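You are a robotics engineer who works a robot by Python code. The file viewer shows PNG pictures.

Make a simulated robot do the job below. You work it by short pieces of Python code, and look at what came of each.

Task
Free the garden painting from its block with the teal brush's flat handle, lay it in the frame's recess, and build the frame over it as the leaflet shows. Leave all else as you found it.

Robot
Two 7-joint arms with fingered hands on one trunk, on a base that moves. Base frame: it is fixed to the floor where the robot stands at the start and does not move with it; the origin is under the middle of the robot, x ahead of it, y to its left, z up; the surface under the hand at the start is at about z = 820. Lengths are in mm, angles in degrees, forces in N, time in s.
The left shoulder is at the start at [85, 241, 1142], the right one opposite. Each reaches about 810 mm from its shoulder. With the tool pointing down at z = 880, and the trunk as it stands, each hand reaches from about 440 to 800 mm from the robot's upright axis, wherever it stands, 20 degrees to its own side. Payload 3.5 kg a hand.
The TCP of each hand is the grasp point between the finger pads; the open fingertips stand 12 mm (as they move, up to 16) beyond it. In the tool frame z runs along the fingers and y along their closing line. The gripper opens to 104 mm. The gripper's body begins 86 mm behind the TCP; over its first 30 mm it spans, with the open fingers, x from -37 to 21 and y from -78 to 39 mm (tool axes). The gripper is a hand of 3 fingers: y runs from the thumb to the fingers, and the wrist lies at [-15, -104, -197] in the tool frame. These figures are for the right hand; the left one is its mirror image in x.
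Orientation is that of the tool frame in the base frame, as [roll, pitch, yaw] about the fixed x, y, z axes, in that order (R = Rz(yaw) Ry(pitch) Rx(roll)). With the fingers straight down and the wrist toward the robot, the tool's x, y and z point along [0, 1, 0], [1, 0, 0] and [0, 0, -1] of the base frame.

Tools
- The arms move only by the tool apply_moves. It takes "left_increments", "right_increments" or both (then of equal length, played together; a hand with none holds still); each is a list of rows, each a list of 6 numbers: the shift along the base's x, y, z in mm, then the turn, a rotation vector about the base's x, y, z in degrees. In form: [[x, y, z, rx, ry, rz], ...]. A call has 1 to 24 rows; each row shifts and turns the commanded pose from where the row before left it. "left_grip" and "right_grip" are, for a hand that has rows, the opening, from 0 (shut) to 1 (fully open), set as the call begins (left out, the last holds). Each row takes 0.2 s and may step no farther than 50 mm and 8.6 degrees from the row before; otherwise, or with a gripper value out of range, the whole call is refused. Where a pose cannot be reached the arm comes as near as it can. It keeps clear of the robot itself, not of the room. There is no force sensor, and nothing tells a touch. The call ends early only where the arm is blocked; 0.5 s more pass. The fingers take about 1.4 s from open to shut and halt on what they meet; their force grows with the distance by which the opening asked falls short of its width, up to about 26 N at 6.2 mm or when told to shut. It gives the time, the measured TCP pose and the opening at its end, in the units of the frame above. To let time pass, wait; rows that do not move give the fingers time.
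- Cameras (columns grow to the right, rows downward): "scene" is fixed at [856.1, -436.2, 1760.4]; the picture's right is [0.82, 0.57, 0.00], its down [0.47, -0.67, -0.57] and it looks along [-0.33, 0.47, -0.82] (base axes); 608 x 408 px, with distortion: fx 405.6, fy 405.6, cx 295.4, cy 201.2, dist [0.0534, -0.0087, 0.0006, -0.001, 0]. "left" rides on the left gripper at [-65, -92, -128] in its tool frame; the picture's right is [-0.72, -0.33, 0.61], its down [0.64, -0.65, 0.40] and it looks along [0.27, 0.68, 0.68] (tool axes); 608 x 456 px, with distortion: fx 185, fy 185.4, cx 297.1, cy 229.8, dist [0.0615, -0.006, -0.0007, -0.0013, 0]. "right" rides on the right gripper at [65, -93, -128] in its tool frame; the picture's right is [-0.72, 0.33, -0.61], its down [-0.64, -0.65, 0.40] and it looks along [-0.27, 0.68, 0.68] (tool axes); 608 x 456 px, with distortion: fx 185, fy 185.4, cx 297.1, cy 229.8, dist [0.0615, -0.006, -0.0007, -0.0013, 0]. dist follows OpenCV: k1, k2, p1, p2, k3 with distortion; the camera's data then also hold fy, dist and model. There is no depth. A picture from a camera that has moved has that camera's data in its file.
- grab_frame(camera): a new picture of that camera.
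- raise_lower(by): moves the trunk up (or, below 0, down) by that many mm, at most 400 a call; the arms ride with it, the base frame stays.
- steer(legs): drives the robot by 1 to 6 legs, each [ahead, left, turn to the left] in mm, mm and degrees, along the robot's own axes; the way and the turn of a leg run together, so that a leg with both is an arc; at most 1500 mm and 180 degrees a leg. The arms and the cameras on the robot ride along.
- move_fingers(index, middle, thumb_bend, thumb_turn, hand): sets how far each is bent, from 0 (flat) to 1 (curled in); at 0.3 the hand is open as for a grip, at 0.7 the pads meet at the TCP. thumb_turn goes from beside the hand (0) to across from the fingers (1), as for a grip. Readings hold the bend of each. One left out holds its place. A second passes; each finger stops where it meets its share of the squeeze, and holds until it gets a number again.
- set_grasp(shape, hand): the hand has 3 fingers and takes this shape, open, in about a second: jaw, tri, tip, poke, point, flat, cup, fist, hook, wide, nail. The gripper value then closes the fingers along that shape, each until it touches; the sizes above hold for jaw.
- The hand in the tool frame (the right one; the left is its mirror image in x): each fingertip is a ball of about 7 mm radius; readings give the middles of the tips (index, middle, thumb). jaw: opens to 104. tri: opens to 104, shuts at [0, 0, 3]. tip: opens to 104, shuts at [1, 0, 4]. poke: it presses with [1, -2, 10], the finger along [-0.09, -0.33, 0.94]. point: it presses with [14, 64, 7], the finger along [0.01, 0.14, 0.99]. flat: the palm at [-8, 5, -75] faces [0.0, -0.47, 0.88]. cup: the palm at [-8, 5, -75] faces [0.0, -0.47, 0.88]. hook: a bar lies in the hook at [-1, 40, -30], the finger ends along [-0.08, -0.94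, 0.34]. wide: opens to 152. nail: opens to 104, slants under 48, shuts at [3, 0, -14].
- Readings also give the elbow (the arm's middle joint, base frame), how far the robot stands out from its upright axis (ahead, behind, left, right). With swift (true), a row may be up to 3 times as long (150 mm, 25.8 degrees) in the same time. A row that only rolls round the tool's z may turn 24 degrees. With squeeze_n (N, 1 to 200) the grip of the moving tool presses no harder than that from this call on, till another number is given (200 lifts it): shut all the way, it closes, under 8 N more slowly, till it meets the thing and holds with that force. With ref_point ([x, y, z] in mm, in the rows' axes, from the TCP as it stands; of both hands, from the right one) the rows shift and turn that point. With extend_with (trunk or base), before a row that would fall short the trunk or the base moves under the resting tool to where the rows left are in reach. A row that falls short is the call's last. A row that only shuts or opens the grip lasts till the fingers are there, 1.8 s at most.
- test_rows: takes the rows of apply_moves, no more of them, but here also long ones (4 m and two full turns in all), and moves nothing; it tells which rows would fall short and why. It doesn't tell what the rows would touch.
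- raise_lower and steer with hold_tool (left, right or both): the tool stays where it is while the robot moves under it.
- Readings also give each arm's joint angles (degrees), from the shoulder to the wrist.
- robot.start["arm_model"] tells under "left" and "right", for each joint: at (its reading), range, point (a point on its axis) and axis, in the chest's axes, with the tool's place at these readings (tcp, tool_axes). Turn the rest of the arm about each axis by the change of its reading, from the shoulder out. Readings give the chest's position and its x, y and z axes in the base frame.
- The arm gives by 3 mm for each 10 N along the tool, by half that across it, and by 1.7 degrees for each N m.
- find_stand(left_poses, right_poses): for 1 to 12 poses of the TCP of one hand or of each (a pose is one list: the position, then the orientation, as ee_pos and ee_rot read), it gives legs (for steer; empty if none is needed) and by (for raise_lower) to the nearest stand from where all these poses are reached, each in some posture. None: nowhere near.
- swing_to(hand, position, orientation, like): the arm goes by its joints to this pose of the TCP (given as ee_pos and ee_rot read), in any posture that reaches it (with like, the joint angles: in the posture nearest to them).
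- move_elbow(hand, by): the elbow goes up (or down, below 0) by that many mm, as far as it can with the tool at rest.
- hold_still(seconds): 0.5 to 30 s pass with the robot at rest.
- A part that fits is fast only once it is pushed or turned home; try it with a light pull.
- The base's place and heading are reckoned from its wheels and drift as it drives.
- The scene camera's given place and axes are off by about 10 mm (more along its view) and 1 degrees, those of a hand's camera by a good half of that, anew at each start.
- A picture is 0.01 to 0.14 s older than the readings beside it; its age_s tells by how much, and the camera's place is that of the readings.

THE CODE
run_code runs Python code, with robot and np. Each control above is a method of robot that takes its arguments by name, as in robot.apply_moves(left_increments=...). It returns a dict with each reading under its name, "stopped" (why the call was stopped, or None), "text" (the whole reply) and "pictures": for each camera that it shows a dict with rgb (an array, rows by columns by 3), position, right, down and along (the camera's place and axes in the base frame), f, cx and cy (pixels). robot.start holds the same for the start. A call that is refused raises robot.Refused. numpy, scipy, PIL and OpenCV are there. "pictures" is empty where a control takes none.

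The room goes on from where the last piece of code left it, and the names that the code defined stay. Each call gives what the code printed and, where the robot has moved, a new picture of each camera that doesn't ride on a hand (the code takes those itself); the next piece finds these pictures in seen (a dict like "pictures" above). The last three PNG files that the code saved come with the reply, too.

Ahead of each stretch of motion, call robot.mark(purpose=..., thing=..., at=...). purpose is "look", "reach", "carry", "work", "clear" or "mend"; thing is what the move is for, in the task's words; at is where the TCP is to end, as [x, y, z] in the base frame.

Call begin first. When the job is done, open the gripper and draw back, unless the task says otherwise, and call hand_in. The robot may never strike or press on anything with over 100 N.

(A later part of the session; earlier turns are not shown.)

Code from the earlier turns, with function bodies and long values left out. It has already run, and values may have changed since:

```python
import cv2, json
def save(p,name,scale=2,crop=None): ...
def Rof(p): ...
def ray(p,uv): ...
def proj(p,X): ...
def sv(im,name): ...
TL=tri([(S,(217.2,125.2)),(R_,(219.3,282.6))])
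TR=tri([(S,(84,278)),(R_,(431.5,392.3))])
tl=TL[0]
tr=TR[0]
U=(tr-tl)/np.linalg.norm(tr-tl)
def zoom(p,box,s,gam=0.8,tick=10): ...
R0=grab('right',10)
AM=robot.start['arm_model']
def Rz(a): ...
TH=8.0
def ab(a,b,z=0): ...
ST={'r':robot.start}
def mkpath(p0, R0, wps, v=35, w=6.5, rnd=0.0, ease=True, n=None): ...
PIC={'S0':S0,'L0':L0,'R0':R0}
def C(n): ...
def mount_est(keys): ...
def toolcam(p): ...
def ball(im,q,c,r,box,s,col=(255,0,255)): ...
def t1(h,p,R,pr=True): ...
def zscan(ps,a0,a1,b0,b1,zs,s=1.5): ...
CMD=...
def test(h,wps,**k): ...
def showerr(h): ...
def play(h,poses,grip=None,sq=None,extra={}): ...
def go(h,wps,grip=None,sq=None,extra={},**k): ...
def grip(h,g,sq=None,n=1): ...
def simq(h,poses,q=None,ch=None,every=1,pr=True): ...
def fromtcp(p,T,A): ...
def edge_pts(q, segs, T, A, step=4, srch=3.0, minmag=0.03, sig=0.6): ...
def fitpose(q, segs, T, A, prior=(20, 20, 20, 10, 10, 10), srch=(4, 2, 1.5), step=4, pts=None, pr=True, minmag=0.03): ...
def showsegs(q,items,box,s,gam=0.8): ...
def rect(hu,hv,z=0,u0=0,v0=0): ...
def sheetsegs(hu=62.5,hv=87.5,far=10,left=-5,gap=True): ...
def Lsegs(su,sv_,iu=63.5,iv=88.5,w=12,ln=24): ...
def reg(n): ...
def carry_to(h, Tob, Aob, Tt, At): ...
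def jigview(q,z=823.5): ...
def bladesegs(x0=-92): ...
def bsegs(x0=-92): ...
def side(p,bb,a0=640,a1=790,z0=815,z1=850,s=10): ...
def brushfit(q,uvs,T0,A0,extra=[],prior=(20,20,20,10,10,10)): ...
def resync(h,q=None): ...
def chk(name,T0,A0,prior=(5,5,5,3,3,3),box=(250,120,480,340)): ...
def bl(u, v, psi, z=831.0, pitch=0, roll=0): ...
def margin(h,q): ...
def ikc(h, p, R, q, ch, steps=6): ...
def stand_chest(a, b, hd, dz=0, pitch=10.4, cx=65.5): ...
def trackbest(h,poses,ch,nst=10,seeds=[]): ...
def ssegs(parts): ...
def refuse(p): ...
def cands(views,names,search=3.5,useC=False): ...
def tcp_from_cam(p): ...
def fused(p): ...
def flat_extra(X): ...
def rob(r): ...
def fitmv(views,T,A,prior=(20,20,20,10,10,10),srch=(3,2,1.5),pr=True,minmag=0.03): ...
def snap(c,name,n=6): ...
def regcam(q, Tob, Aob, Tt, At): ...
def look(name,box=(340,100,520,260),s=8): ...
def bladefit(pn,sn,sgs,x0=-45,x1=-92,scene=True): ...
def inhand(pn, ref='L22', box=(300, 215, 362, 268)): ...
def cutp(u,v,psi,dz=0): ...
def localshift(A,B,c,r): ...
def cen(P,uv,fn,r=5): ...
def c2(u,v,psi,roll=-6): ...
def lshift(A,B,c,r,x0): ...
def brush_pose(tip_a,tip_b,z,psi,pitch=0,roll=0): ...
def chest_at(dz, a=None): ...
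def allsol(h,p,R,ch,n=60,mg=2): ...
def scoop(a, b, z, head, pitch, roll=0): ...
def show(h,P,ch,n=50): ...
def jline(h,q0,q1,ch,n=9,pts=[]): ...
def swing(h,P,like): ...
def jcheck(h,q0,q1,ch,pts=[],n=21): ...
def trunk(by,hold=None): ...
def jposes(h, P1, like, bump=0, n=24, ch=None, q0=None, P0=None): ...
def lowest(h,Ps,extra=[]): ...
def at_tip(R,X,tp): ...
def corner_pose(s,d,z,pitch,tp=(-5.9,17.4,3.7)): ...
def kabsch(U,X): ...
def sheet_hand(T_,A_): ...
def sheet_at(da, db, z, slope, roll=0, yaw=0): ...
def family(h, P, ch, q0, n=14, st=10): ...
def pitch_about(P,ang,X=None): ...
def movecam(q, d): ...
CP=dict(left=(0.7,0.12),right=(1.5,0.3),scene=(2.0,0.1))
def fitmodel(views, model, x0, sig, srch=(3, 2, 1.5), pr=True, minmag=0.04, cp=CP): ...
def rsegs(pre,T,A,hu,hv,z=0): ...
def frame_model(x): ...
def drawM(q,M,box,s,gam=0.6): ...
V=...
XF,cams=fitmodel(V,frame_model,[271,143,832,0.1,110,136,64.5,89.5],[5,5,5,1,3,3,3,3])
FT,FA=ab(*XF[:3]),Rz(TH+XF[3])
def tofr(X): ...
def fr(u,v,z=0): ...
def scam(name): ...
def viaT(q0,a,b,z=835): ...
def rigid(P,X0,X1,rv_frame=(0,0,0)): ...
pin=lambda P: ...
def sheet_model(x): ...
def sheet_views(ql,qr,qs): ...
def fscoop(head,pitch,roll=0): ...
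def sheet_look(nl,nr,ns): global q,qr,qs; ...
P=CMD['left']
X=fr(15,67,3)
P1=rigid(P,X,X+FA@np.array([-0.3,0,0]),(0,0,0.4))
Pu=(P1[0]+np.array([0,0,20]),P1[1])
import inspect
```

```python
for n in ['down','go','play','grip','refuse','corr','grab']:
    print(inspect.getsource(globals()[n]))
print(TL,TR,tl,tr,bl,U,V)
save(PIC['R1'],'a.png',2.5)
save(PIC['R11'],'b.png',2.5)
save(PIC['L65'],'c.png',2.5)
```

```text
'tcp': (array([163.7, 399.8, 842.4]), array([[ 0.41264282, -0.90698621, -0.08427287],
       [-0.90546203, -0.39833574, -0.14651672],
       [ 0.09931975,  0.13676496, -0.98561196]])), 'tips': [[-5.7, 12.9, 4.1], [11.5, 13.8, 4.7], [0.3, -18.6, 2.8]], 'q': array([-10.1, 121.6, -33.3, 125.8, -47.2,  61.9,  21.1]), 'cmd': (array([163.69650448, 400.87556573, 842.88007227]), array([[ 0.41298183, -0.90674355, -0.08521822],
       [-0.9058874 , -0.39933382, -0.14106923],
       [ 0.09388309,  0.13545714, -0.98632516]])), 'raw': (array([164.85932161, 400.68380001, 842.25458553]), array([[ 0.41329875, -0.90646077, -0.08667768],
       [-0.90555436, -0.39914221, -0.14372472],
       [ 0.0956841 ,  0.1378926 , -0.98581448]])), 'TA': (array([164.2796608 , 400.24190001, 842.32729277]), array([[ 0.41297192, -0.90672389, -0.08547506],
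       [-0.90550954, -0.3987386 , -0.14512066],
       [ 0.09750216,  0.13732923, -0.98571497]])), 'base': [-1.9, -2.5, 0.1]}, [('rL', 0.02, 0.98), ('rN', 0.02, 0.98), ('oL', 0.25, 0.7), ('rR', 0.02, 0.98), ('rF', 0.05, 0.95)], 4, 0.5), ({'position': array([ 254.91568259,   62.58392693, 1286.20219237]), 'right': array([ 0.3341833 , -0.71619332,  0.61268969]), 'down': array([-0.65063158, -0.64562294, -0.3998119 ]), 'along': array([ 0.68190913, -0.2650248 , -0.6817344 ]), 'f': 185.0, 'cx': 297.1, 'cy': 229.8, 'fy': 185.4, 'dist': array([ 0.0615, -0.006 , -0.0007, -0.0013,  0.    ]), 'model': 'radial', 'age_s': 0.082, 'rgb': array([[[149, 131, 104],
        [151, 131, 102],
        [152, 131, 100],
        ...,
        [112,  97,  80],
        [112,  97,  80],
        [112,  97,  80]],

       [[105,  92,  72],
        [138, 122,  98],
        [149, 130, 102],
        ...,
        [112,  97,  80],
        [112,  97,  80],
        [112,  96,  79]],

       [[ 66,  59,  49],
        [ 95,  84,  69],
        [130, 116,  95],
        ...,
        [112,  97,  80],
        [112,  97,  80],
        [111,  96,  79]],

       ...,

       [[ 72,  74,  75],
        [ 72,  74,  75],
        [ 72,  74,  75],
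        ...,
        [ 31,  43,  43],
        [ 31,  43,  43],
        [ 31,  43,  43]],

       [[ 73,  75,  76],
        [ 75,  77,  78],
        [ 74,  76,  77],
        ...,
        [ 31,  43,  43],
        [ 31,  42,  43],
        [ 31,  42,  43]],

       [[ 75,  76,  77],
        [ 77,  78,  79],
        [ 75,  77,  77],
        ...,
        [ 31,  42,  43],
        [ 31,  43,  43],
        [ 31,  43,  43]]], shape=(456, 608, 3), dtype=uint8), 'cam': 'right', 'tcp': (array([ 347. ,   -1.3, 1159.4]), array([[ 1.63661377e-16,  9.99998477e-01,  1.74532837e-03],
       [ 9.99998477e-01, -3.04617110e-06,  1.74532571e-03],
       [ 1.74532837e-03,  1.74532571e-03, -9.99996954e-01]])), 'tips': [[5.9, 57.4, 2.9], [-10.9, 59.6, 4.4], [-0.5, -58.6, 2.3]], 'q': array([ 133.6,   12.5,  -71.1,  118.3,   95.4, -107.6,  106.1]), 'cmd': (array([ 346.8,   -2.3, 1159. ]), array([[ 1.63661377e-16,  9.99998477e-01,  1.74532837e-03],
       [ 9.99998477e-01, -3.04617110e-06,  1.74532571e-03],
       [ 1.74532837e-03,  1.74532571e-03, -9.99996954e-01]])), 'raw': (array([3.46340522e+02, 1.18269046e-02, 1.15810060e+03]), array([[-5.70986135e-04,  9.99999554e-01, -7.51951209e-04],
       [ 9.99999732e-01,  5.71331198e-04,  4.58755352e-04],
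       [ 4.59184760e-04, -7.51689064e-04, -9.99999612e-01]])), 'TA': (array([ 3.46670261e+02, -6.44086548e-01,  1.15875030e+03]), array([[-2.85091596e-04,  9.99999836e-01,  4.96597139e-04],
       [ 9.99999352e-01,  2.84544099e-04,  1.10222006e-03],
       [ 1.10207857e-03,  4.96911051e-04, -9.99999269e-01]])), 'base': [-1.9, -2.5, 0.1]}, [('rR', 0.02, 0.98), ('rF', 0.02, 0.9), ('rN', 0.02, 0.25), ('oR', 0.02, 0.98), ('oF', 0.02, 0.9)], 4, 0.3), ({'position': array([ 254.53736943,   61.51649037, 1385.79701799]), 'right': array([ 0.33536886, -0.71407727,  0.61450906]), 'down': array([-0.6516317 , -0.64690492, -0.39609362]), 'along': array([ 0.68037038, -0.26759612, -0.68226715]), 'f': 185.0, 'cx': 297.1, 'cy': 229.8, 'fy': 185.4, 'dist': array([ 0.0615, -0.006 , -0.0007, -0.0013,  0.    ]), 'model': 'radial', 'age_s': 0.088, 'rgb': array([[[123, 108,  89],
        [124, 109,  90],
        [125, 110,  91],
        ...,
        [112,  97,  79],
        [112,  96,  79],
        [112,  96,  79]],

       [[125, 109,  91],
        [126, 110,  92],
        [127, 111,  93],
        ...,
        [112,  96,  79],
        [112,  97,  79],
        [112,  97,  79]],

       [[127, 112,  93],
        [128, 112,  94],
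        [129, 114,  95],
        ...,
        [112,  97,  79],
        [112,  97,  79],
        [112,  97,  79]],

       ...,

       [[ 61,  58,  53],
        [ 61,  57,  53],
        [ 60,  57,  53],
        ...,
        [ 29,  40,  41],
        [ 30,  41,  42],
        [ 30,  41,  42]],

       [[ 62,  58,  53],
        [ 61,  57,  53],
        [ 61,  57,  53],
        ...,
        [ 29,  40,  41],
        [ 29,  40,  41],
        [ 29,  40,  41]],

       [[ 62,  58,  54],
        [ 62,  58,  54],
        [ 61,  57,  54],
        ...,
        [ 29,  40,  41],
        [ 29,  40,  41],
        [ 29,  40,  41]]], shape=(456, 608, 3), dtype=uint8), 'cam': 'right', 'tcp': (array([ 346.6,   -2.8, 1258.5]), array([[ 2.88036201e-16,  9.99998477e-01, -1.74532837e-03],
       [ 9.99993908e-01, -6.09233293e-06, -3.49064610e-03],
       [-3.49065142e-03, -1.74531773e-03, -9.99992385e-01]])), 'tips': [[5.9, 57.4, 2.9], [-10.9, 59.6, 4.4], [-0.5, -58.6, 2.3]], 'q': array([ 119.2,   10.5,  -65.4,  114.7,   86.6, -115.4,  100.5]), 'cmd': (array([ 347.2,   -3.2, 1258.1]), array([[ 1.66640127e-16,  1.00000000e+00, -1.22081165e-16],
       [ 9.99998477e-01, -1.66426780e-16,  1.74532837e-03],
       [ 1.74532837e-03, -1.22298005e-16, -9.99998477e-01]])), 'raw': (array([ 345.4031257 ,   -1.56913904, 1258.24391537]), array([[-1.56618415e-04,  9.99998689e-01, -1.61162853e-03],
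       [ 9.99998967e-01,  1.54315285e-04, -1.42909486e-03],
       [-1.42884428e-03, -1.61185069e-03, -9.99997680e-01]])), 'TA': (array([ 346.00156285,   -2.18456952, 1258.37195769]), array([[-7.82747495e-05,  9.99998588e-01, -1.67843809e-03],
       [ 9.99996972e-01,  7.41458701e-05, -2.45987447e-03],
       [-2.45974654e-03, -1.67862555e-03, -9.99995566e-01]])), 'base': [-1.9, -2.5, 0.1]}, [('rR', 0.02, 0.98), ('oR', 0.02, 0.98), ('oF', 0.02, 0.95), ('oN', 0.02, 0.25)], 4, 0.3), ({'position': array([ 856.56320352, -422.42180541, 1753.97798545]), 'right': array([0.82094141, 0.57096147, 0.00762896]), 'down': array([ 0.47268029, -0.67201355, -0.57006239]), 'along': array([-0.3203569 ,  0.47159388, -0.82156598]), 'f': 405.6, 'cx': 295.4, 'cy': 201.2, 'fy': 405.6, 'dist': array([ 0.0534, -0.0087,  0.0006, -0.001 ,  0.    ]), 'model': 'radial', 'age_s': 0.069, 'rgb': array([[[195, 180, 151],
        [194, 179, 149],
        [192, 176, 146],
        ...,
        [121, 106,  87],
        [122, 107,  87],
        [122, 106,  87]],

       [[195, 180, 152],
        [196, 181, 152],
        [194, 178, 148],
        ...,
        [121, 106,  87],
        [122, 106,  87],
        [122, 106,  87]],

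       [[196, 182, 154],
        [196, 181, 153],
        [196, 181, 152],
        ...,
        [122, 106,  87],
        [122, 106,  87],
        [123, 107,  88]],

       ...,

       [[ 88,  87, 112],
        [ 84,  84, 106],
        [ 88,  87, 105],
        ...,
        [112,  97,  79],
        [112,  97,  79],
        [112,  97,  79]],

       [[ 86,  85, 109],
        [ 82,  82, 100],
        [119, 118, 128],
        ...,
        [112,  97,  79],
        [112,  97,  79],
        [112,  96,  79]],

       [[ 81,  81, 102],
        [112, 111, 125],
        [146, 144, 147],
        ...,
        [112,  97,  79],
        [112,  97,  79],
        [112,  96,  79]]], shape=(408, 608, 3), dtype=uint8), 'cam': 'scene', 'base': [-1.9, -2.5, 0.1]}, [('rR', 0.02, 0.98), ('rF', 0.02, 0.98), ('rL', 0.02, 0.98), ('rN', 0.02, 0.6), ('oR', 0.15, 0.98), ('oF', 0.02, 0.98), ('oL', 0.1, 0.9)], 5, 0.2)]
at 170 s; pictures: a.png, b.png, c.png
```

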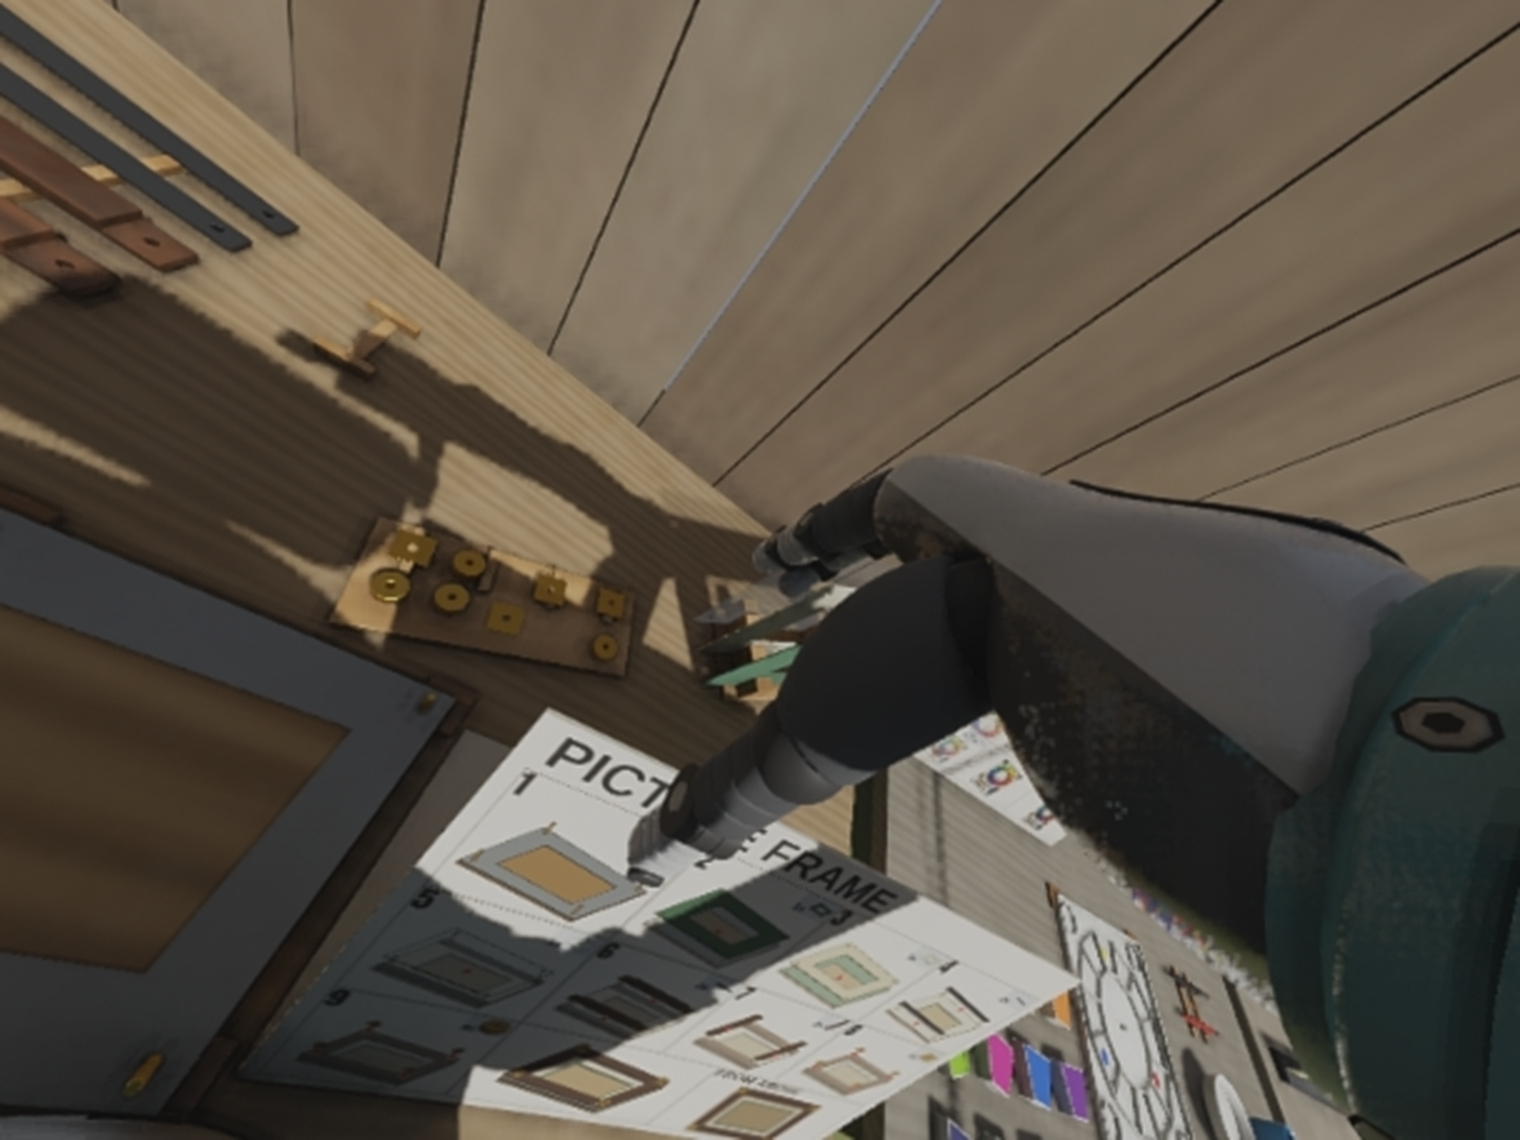

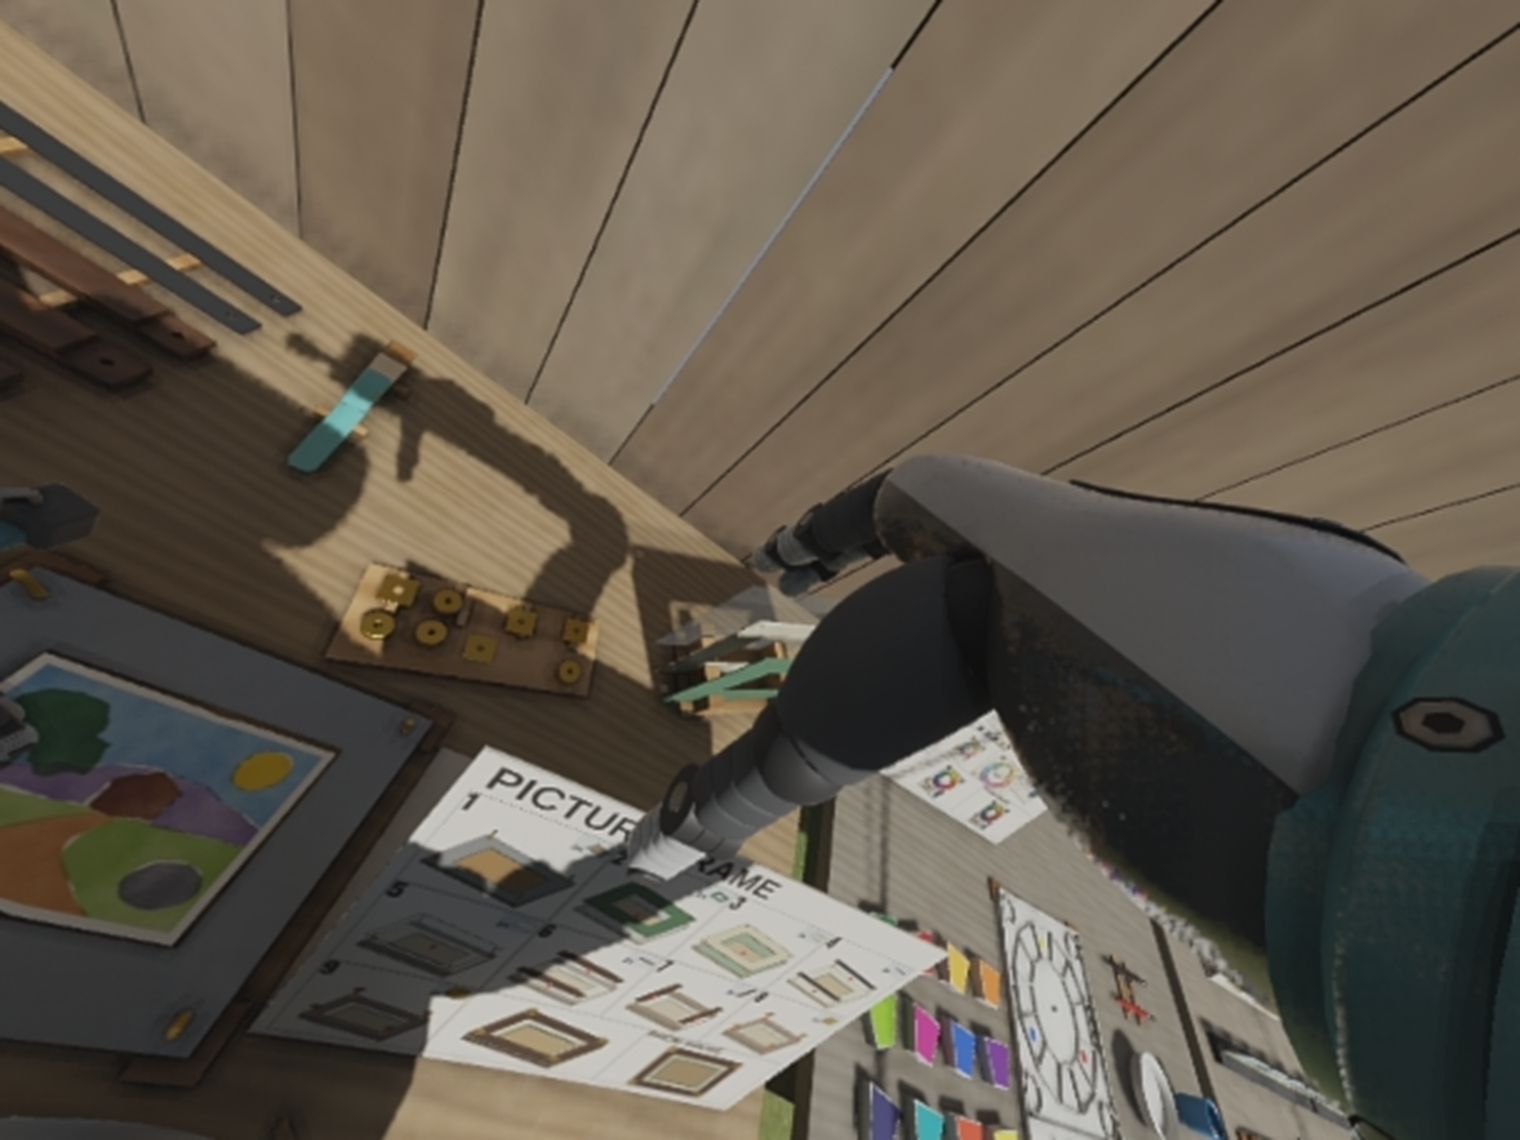

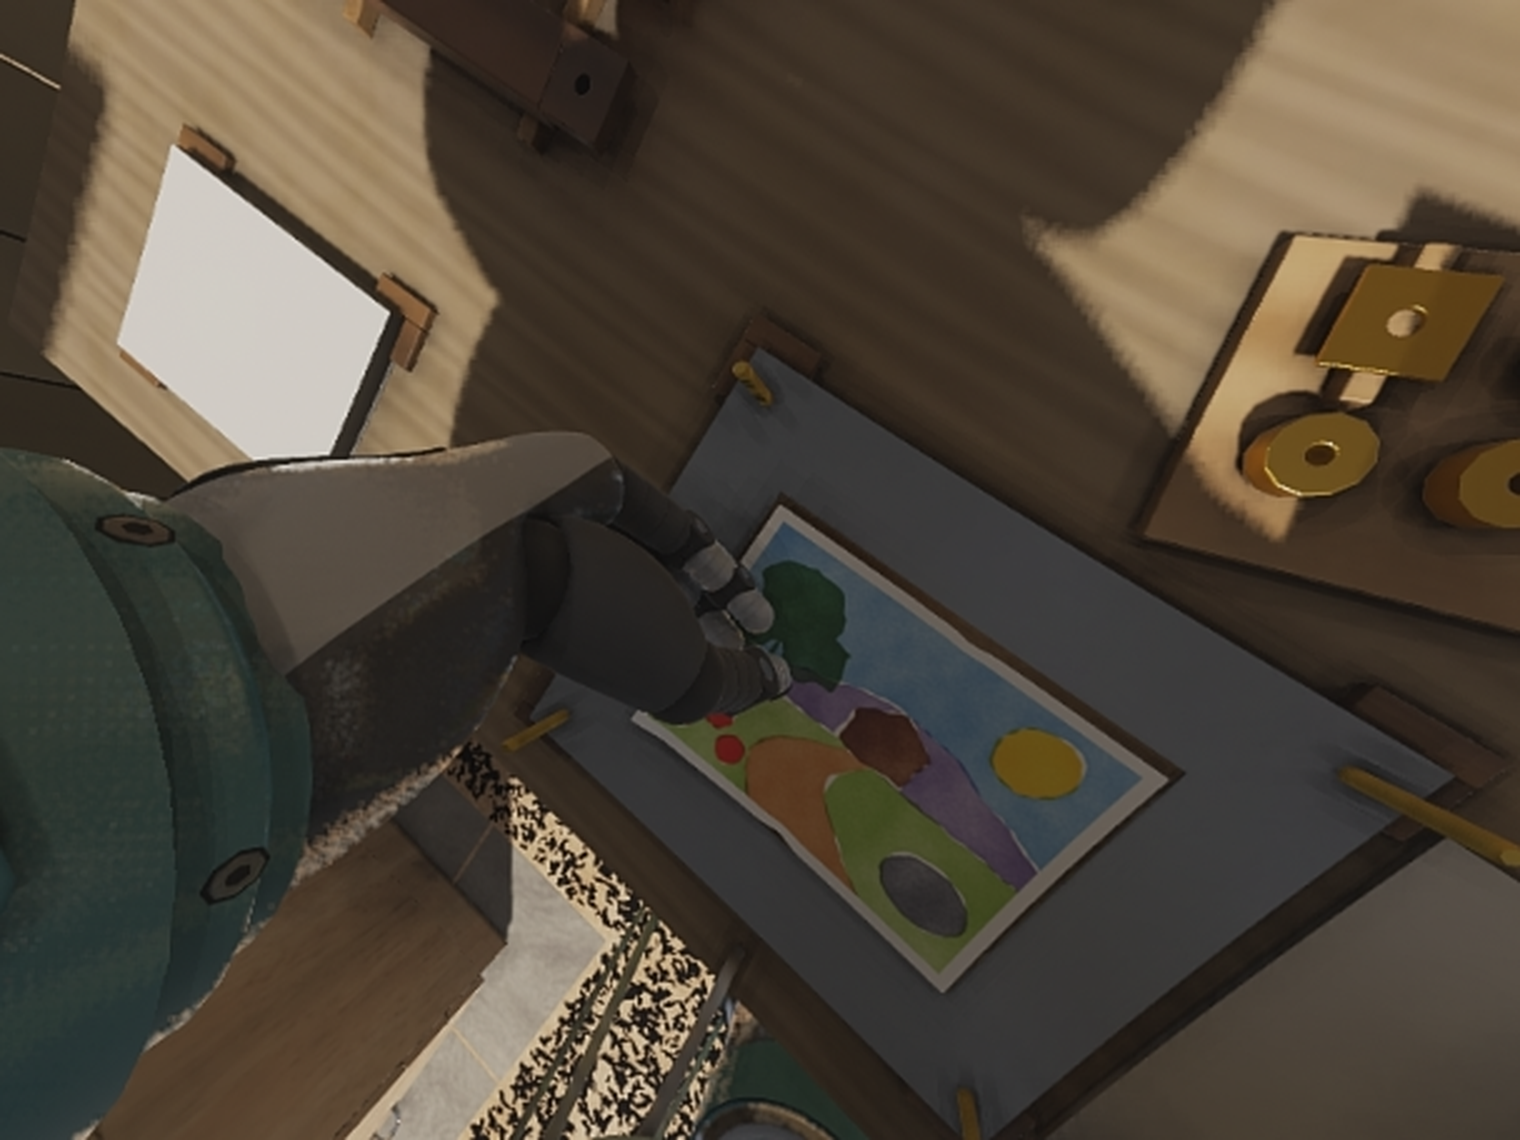

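```python
def leafrect(p,corn,W=1500,H=1060):
    # corn: pixel corners TL,TR,BR,BL
    d=ray(p,np.array(corn,float));Rc=Rof(p);c=d@Rc.T;n=c[:,:2]/c[:,2:]
    Hm=cv2.getPerspectiveTransform(np.float32([[0,0],[W,0],[W,H],[0,H]]),np.float32(n))
    uu,vv=np.meshgrid(np.arange(W),np.arange(H));q=np.stack([uu,vv,np.ones_like(uu)],-1)@Hm.T;q=q/q[...,2:]
    X=q.reshape(-1,3)@Rc+np.array(p['position']);m=proj(p,X).reshape(H,W,2).astype(np.float32)
    return cv2.remap(p['rgb'],m[...,0],m[...,1],cv2.INTER_CUBIC)
im=leafrect(PIC['R11'],np.array([[486,745],[946,953],[724,1110],[249,1030]])/2.5-0.3)
sv((255*(im/255.)**0.6).astype(np.uint8),'a.png')
im=leafrect(PIC['R1'],np.array([[548,709],[1076,985],[790,1190],[241,1075]])/2.5-0.3)
sv((255*(im/255.)**0.6).astype(np.uint8),'b.png')
```

```text
at 170 s; pictures: a.png, b.png
```

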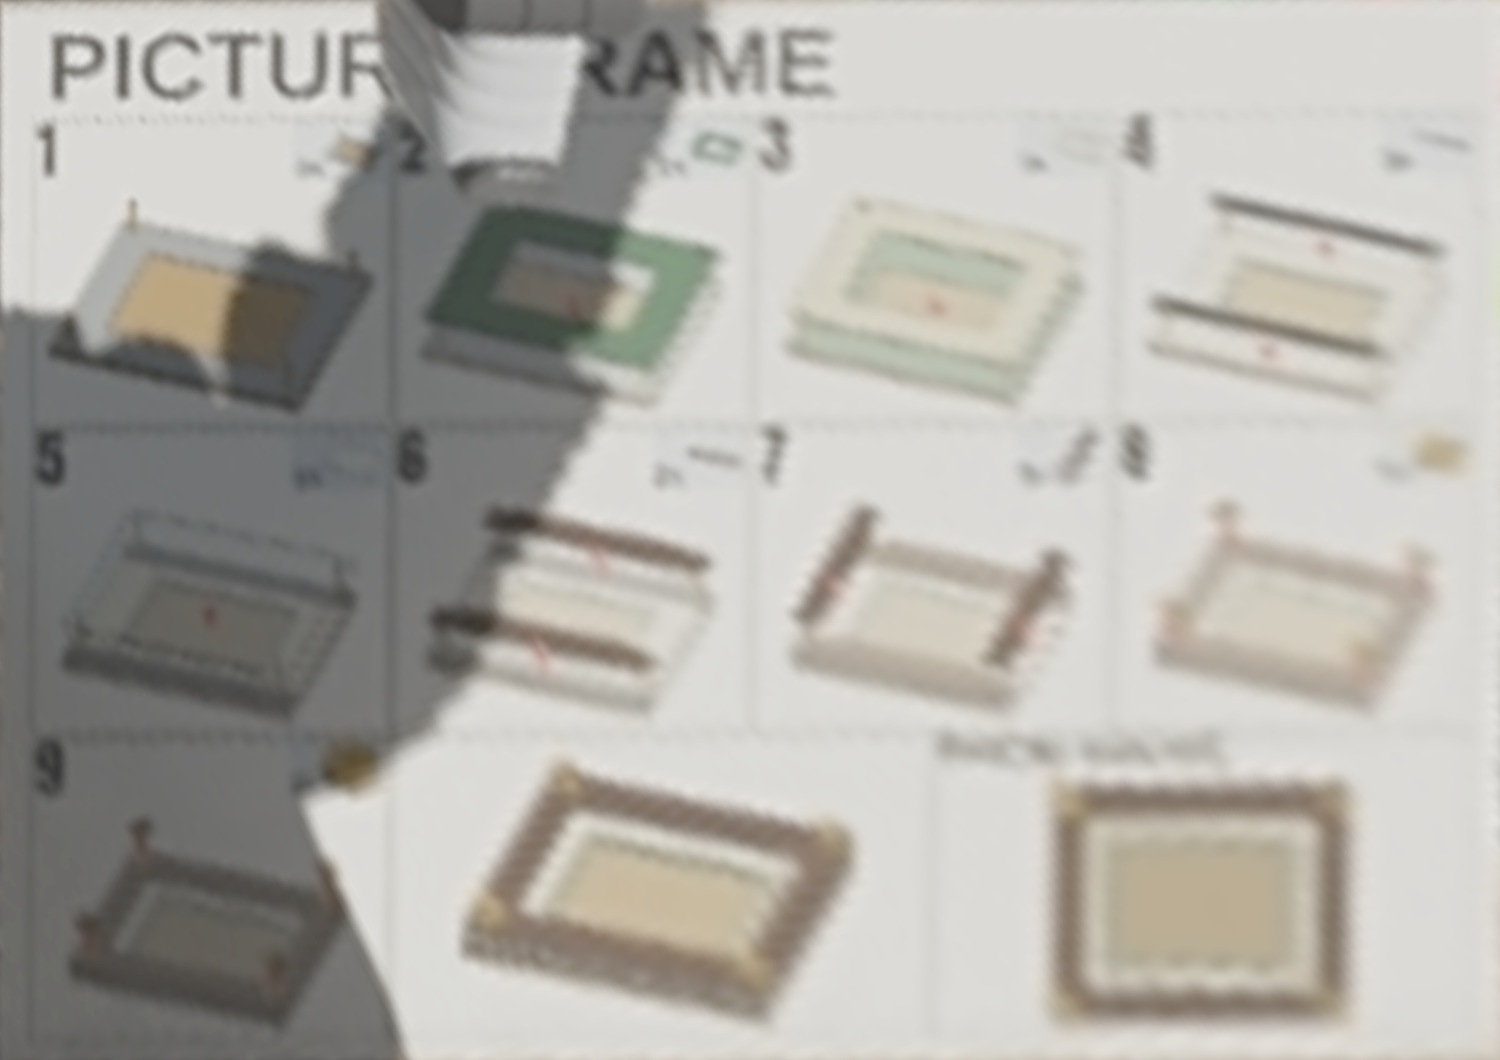

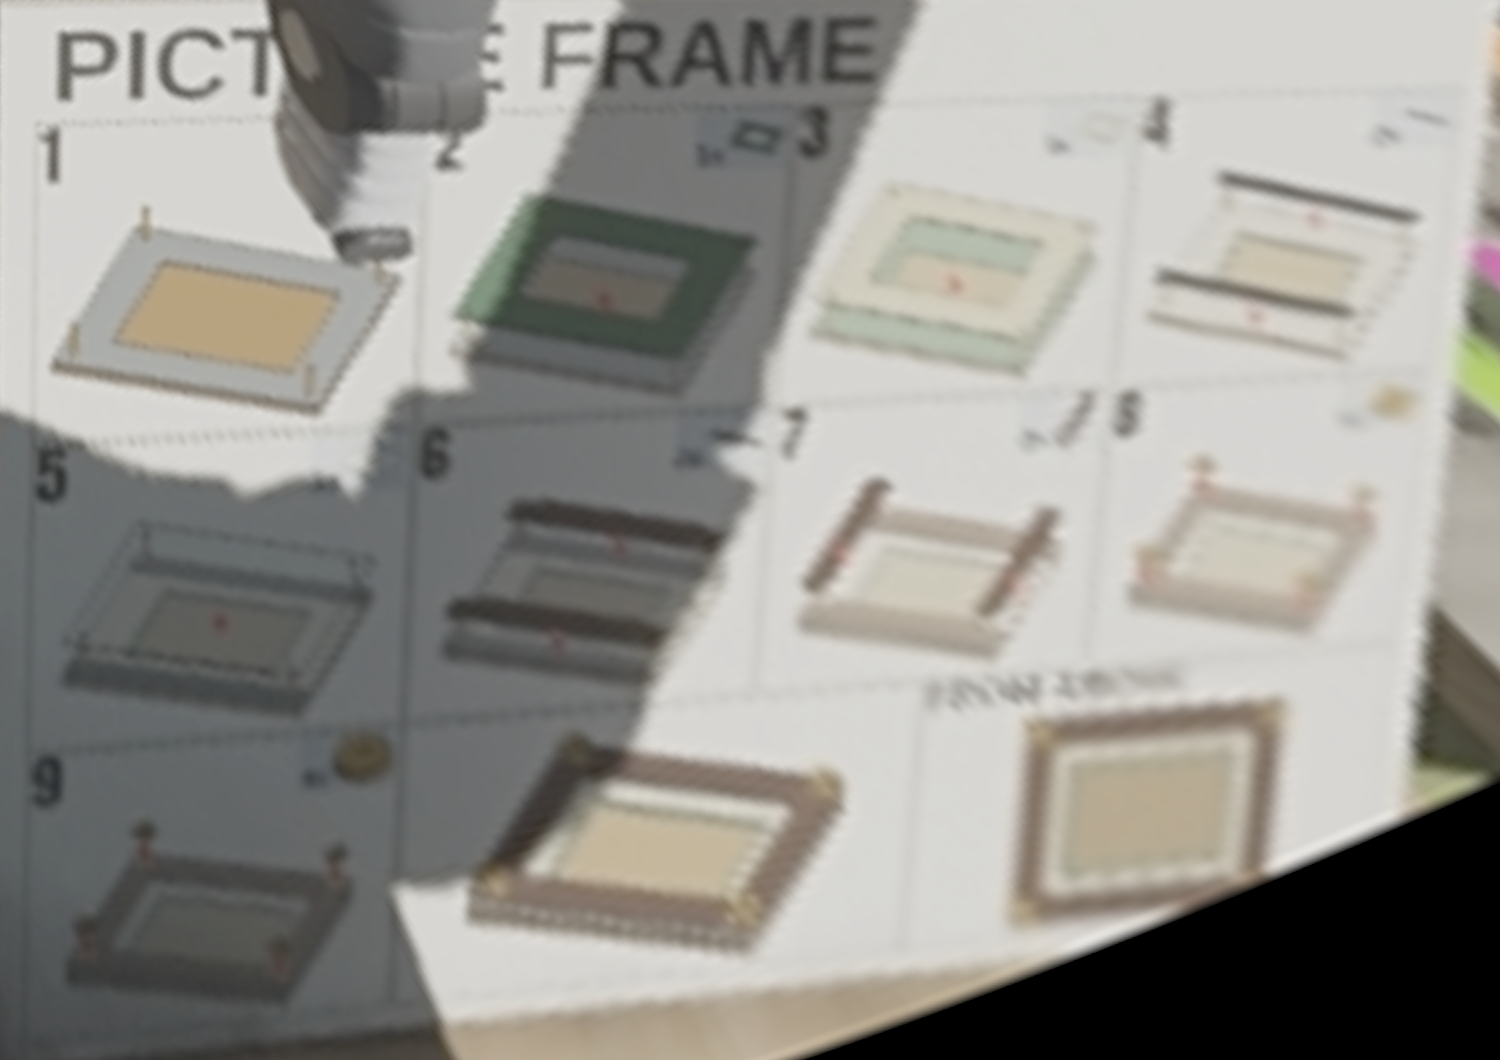

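```python
POST0={'FL':(95,120),'FR':(95,-120),'NL':(-95,120),'NR':(-95,-120)}
rows_=[]
for nm in ['L56','L58','L60','L62','L65']:
    q=fused(PIC[nm]);ims=[]
    for k,(u,v) in POST0.items():
        c=proj(q,[fr(u,v,20)])[0];d=np.linalg.norm(fr(u,v,20)-q['position'])
        print(nm,k,np.round(c),round(d))
        if c[0]<-500: c=np.array([30,30.])
        x0,y0=int(c[0])-30,int(c[1])-25
        ims.append(zoom(q,(x0,y0,x0+60,y0+50),6,0.6))
    rows_.append(np.hstack(ims))
sv(np.vstack(rows_),'a.png')
```

```text
L56 FL [412.  81.] 153
L56 FR [525. 271.] 324
L56 NL [242. 244.] 219
L56 NR [367. 317.] 360
L58 FL [437.  67.] 138
L58 FR [619. 353.] 289
L58 NL [230. 256.] 197
L58 NR [377. 384.] 321
L60 FL [455. 129.] 150
L60 FR [762. 499.] 289
L60 NL [255. 274.] 208
L60 NR [401. 474.] 324
L62 FL [306. 175.] 213
L62 FR [554. 322.] 269
L62 NL [229. 304.] 278
L62 NR [402. 460.] 323
L65 FL [301. 152.] 201
L65 FR [569. 323.] 249
L65 NL [214. 292.] 262
L65 NR [390. 463.] 299
at 170 s; pictures: a.png
```

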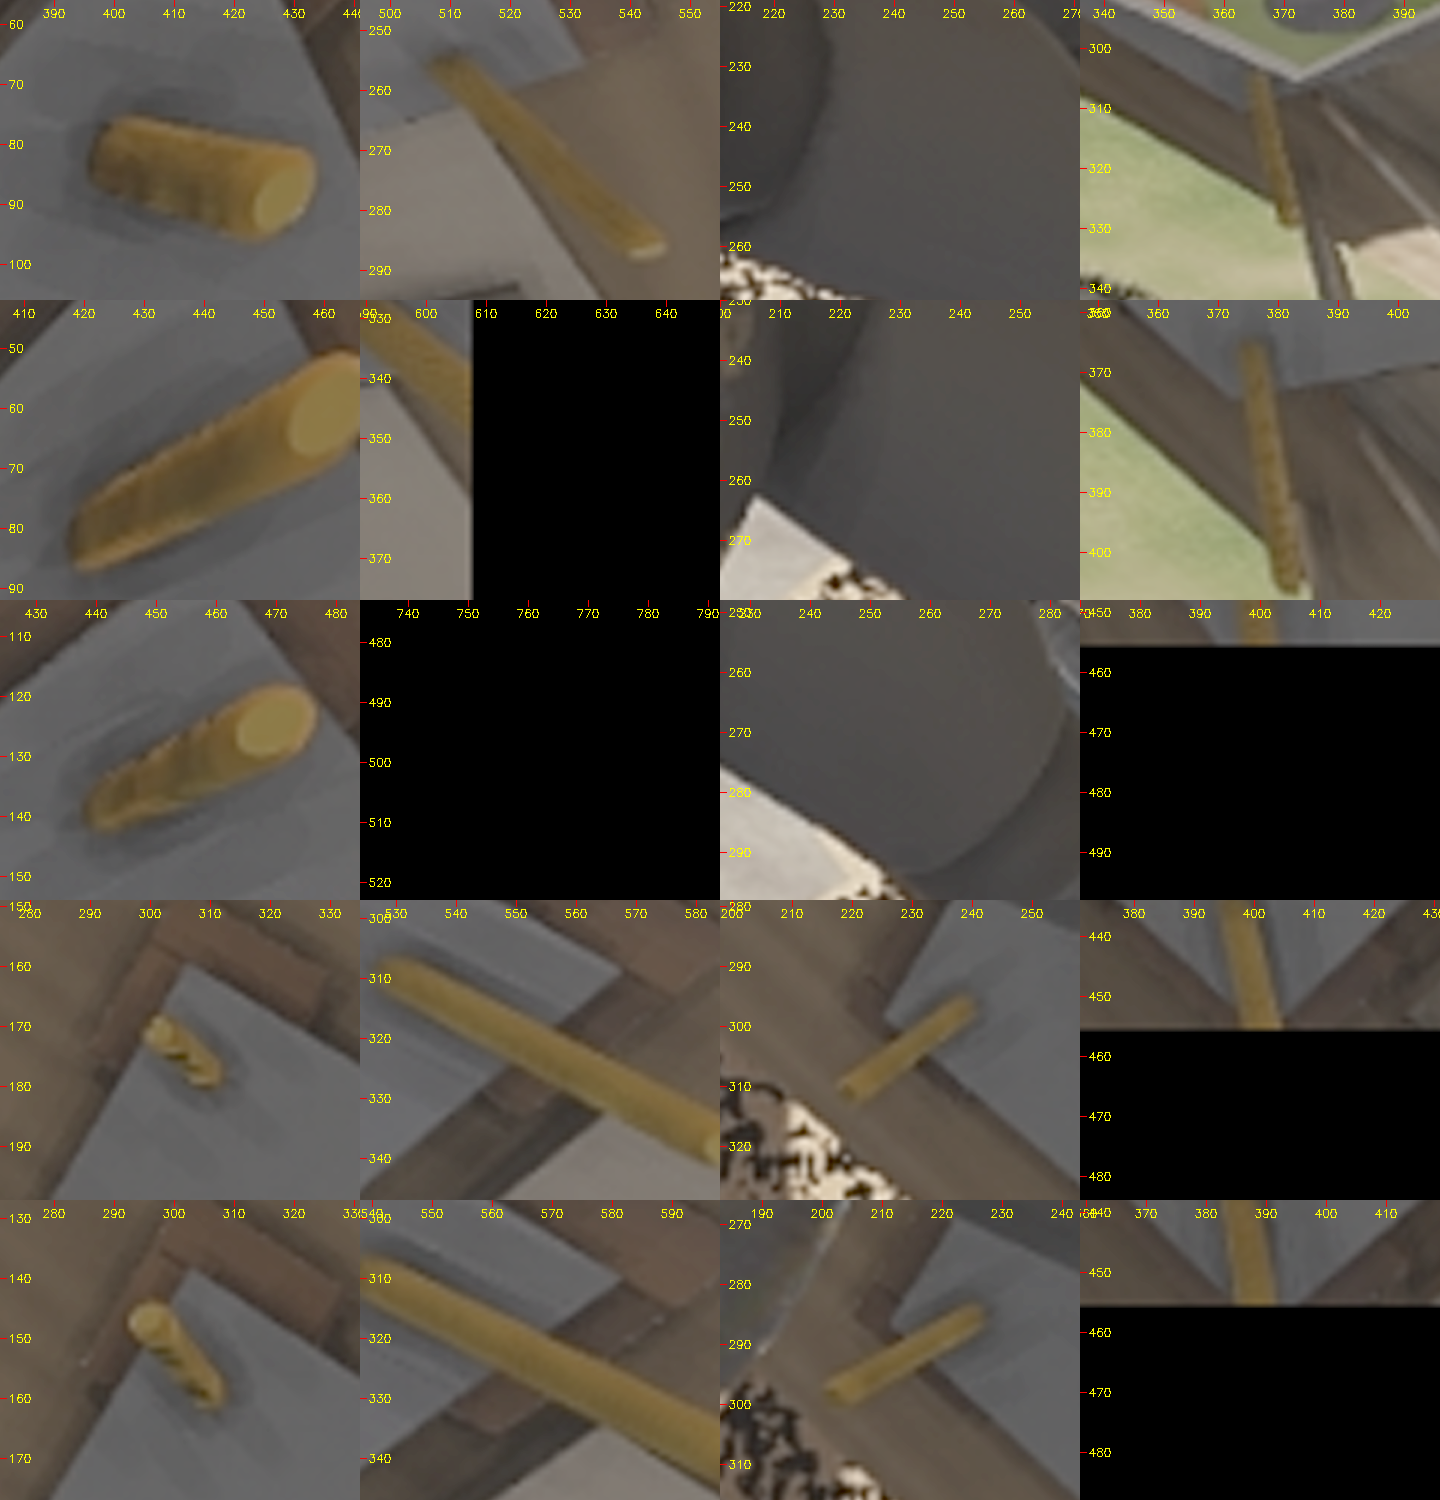

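```python
for h in ('left','right'):
    print(h);print(np.array(AM[h]['range']).tolist());print(np.round(AM[h]['point']).tolist());print(np.round(AM[h]['axis'],2).tolist());print(AM[h]['at'],AM[h]['tcp'])
print(CP,XF)
r=ST['r'];print([k for k in r.keys()]);print(r['text'][:1500])
```

```text
left
[[-66.0, 170.0], [-23.0, 147.0], [-147.0, 147.0], [2.0, 144.0], [-164.0, 164.0], [-115.0, 115.0], [-172.0, 172.0]]
[[20.0, 174.0, 0.0], [20.0, 240.0, 0.0], [61.0, 321.0, -2.0], [170.0, 503.0, 20.0], [201.0, 474.0, 103.0], [233.0, 367.0, 256.0], [273.0, 367.0, 219.0]]
[[0.0, -1.0, 0.0], [0.04, 0.0, 1.0], [-0.46, -0.89, 0.02], [0.79, -0.42, -0.45], [-0.17, 0.56, -0.81], [-0.42, -0.78, -0.46], [-0.74, -0.0, 0.68]]
[87.52, 62.81, -24.61, 116.15, 78.4, -115.17, 38.47] [371.3, 352.3, 81.0]
right
[[-66.0, 170.0], [-23.0, 147.0], [-147.0, 147.0], [2.0, 144.0], [-164.0, 164.0], [-115.0, 115.0], [-172.0, 172.0]]
[[20.0, -174.0, 0.0], [20.0, -240.0, 0.0], [84.0, -260.0, 61.0], [231.0, -279.0, 214.0], [212.0, -190.0, 237.0], [136.0, -17.0, 239.0], [176.0, -17.0, 202.0]]
[[0.0, -1.0, 0.0], [0.69, 0.0, -0.72], [0.71, -0.22, 0.67], [-0.7, -0.32, 0.64], [-0.4, 0.92, 0.01], [0.65, 0.28, 0.71], [0.74, 0.0, -0.68]]
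[133.61, 12.49, -71.09, 118.36, 95.44, -107.62, 106.08] [274.3, -2.0, 63.9]
{'left': (0.7, 0.12), 'right': (1.5, 0.3), 'scene': (2.0, 0.1)} [2.70386881e+02 1.42470919e+02 8.32319230e+02 4.27213273e-01
 1.09893417e+02 1.34955120e+02 6.58597731e+01 9.10548072e+01]
['stopped', 'text', 'time', 'left_ee_pos', 'left_ee_rot', 'left_grip_width', 'left_shape', 'left_bend', 'left_fingertips', 'left_joint angles', 'left_elbow', 'right_ee_pos', 'right_ee_rot', 'right_grip_width', 'right_shape', 'right_bend', 'right_fingertips', 'right_joint angles', 'right_elbow', "left joints allow a turn about the tool's z of", 'trunk travel left (down, up)', 'robot x, y, heading', 'stands out', 'chest position', 'chest axes', 'pictures']
time: 170.0
left_ee_pos: [253.6, 238.3, 874.0]
left_ee_rot: [-142.1, -0.1, 175.0]
left_grip_width: 11.2
left_shape: jaw
left_bend: [0.66, 0.66, 0.66, 1.0]
left_fingertips: [[-6.3, 11.8, 3.3], [11.6, 11.9, 4.1], [0.1, -12.8, 2.5]]
left_joint angles: [-58.6, 132.3, 13.6, 142.6, -131.2, 43.3, 5.8]
left_elbow: [252.2, 458.6, 1308.2]
right_ee_pos: [347.1, -3.0, 1258.0]
right_ee_rot: [-179.9, 0.2, 90.0]
right_grip_width: 103.6
right_shape: jaw
right_bend: [0.3, 0.3, 0.3, 0.97]
right_fingertips: [[5.9, 57.4, 2.9], [-10.9, 59.6, 4.4], [-0.5, -58.6, 2.3]]
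right_joint angles: [119.2, 10.6, -65.4, 114.7, 86.6, -115.4, 100.4]
right_elbow: [326.9, -272.8, 1372.7]
left joints allow a turn about the tool's z of: [0.0, -100.0]
trunk travel left (down, up): [-340.0, 414.0]
robot x, y, heading: [-1.9, -2.5, 0.1]
stands out: [423.0, 240.0, 534.0, 338.0]
chest position: [35.2, 0.5, 1244.0]
chest axes: [[0.9951, 0.0, -0.0992], [0.0, 1.0, 0.0], [0.0992, 0.0, 0.9951]]
at 170 s; pictures: none, as the robot has not moved
```

```python
def cyl_segs(pre,C,A,rad,z0,z1,campos):
    # silhouette lines of a cylinder with axis A[:,2] through C, as seen from campos
    n=A[:,2];d=campos-C;d=d-n*(d@n);D=np.linalg.norm(d);d=d/D;t=np.cross(n,d);c=rad/D;s=np.sqrt(1-c*c);o={}
    for k,sg in (('a',1),('b',-1)):
        P=C+rad*(c*d+sg*s*t);o[pre+k]=(P+n*z0,P+n*z1)
    return o
def circ_segs(pre,C,A,rad,n=12,ph=0):
    an=ph+np.arange(n+1)*2*np.pi/n;P=[C+rad*(A[:,0]*np.cos(a)+A[:,1]*np.sin(a)) for a in an]
    return {pre+str(i):(P[i],P[i+1]) for i in range(n)}
SG={'FL':(1,1),'FR':(1,-1),'NL':(-1,1),'NR':(-1,-1)}
def post_model(x,vs):
    T,A=ab(x[0],x[1],x[2]),Rz(TH+x[3]);M={**rsegs('o',T,A,110,135)}
    for k,(su,sv_) in SG.items():
        C=T+A@np.array([su*x[4],sv_*x[5],0])
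        for nm,c in vs.items(): M.update(cyl_segs(nm+k,C,A,x[6],3,x[7]-2,np.array(c['position'])))
        M.update(circ_segs('t'+k,C+A[:,2]*x[7],A,x[8],8))
    return M
vs={nm:fused(PIC[nm]) for nm in ['L56','L58','L60','L62','L65']}
x0=[270.4,142.5,832.3,0.43,95,120,3,40,2.6]
M=post_model(x0,vs)
ims=[]
for nm,k in [('L56','FL'),('L58','FL'),('L60','FL'),('L65','FL'),('L56','FR'),('L58','NR'),('L62','NL'),('L62','FR')]:
    q=vs[nm];c=proj(q,[fr(*POST0[k],22)])[0];x0_,y0_=int(c[0])-35,int(c[1])-30
    ims.append(drawM(q,{a:b for a,b in M.items() if a.startswith(nm) or a[0] in 'ot'},(x0_,y0_,x0_+70,y0_+60),5.5))
sv(np.vstack([np.hstack(ims[:4]),np.hstack(ims[4:])]),'a.png')
```

```text
at 170 s; pictures: a.png
```

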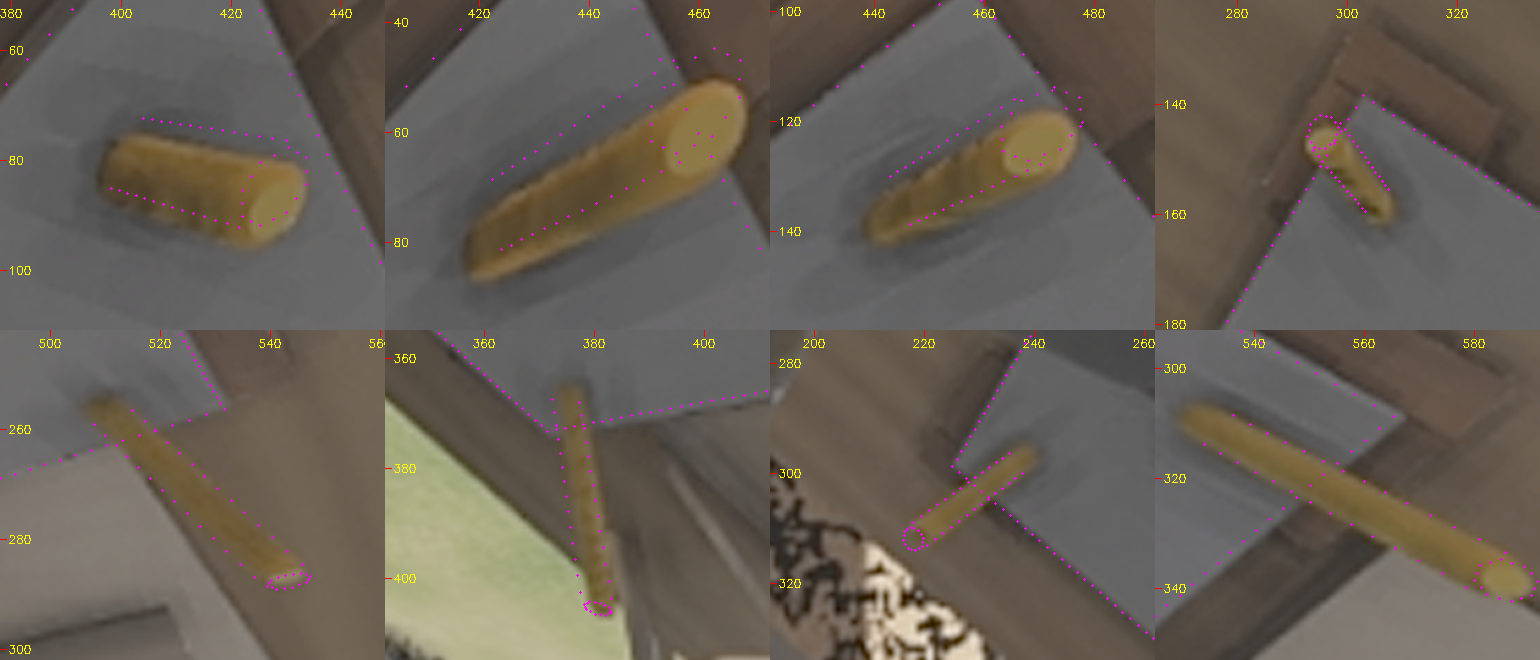

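```python
def pk(nm,ks): return [nm+k+s for k in ks for s in 'ab']
def tk(k): return ['t'+k+str(i) for i in range(8)]
views=[(vs['L56'],pk('L56',['FL','FR'])+tk('FL')+[('oF',0.02,0.98),('oL',0.7,0.98),('oR',0.6,0.98)],3,0.4),
(vs['L58'],pk('L58',['FL','NR'])+tk('FL')+[('oF',0.02,0.98),('oL',0.7,0.98),('oR',0.02,0.3),('oN',0.02,0.2)],3,0.4),
(vs['L60'],pk('L60',['FL'])+tk('FL')+[('oF',0.4,0.98),('oL',0.7,0.98)],3,0.4),
(vs['L62'],pk('L62',['FL','FR','NL'])+tk('FR')+tk('FL')+[('oF',0.02,0.98),('oL',0.7,0.98),('oR',0.1,0.9),('oN',0.1,0.9)],3,0.4),
(vs['L65'],pk('L65',['FL','FR','NL'])+tk('FL')+[('oF',0.02,0.98),('oL',0.7,0.98),('oR',0.1,0.9),('oN',0.1,0.9)],3,0.4)]
x0=[270.4,142.5,832.3,0.43,94,119,3,39.5,2.6]
xp,cs=fitmodel(views,lambda x:post_model(x,vs),x0,[2,2,1,0.5,2,2,0.5,2,0.5],srch=(2.5,1.5,1.0))
vs2=dict(zip(vs,cs));M=post_model(xp,vs2)
ims=[]
for nm,k in [('L56','FL'),('L58','FL'),('L60','FL'),('L65','FL'),('L56','FR'),('L58','NR'),('L62','NL'),('L62','FR')]:
    q=vs2[nm];c=proj(q,[fr(*POST0[k],22)])[0];x0_,y0_=int(c[0])-35,int(c[1])-30
    ims.append(drawM(q,{a:b for a,b in M.items() if a.startswith(nm) or a[0] in 'ot'},(x0_,y0_,x0_+70,y0_+60),5.5))
sv(np.vstack([np.hstack(ims[:4]),np.hstack(ims[4:])]),'a.png')
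```

```text
x [270.55, 142.1, 832.73, 0.45, 94.06, 119.02, 2.95, 38.08, 3.2]
sd [0.36, 0.35, 0.37, 0.06, 0.07, 0.09, 0.04, 0.25, 0.06]
    left [-0.24, 0.16, 0.3, 0.04, -0.02, -0.07] [0.0, 0.08, 0.13, 0.04, 0.14, -0.47, -0.02, 0.1, 0.38, -0.06, -0.01, 0.01, -0.07, -0.07]
    left [-0.09, 0.61, -0.32, 0.01, 0.07, -0.02] [-0.15, -0.09, 0.0, -0.11, -0.03, 0.24, -0.44, 0.12, -0.16, 0.06, 0.06, -0.27, -0.03, 0.08, 0.1, 0.07]
    left [0.32, 0.04, 0.02, -0.01, -0.02, -0.02] [-0.03, 0.01, 0.09, 0.26, -0.27, -0.1, -0.27, 0.08, 0.0, -0.2, -0.0, -0.05]
    left [-0.49, -0.36, -0.18, 0.04, 0.08, 0.06] [-0.04, -0.27, 0.07, 0.02, -0.12, -0.14, -0.1, -0.55, -0.24, -0.2, -0.44, -0.87, 0.16, 0.49, 0.16, 0.02, 0.13, 0.17, -0.57, -0.11, 0.4, 0.04, 0.07, -0.02, -0.02]
    left [0.48, -0.4, -0.03, 0.09, 0.08, 0.05] [0.12, -0.14, 0.05, -0.01, -0.16, -0.14, 0.49, 0.12, -0.53, -0.03, 0.11, -0.63, -0.5, 0.27, 0.03, 0.07, -0.02, -0.05]
at 170 s; pictures: a.png
```

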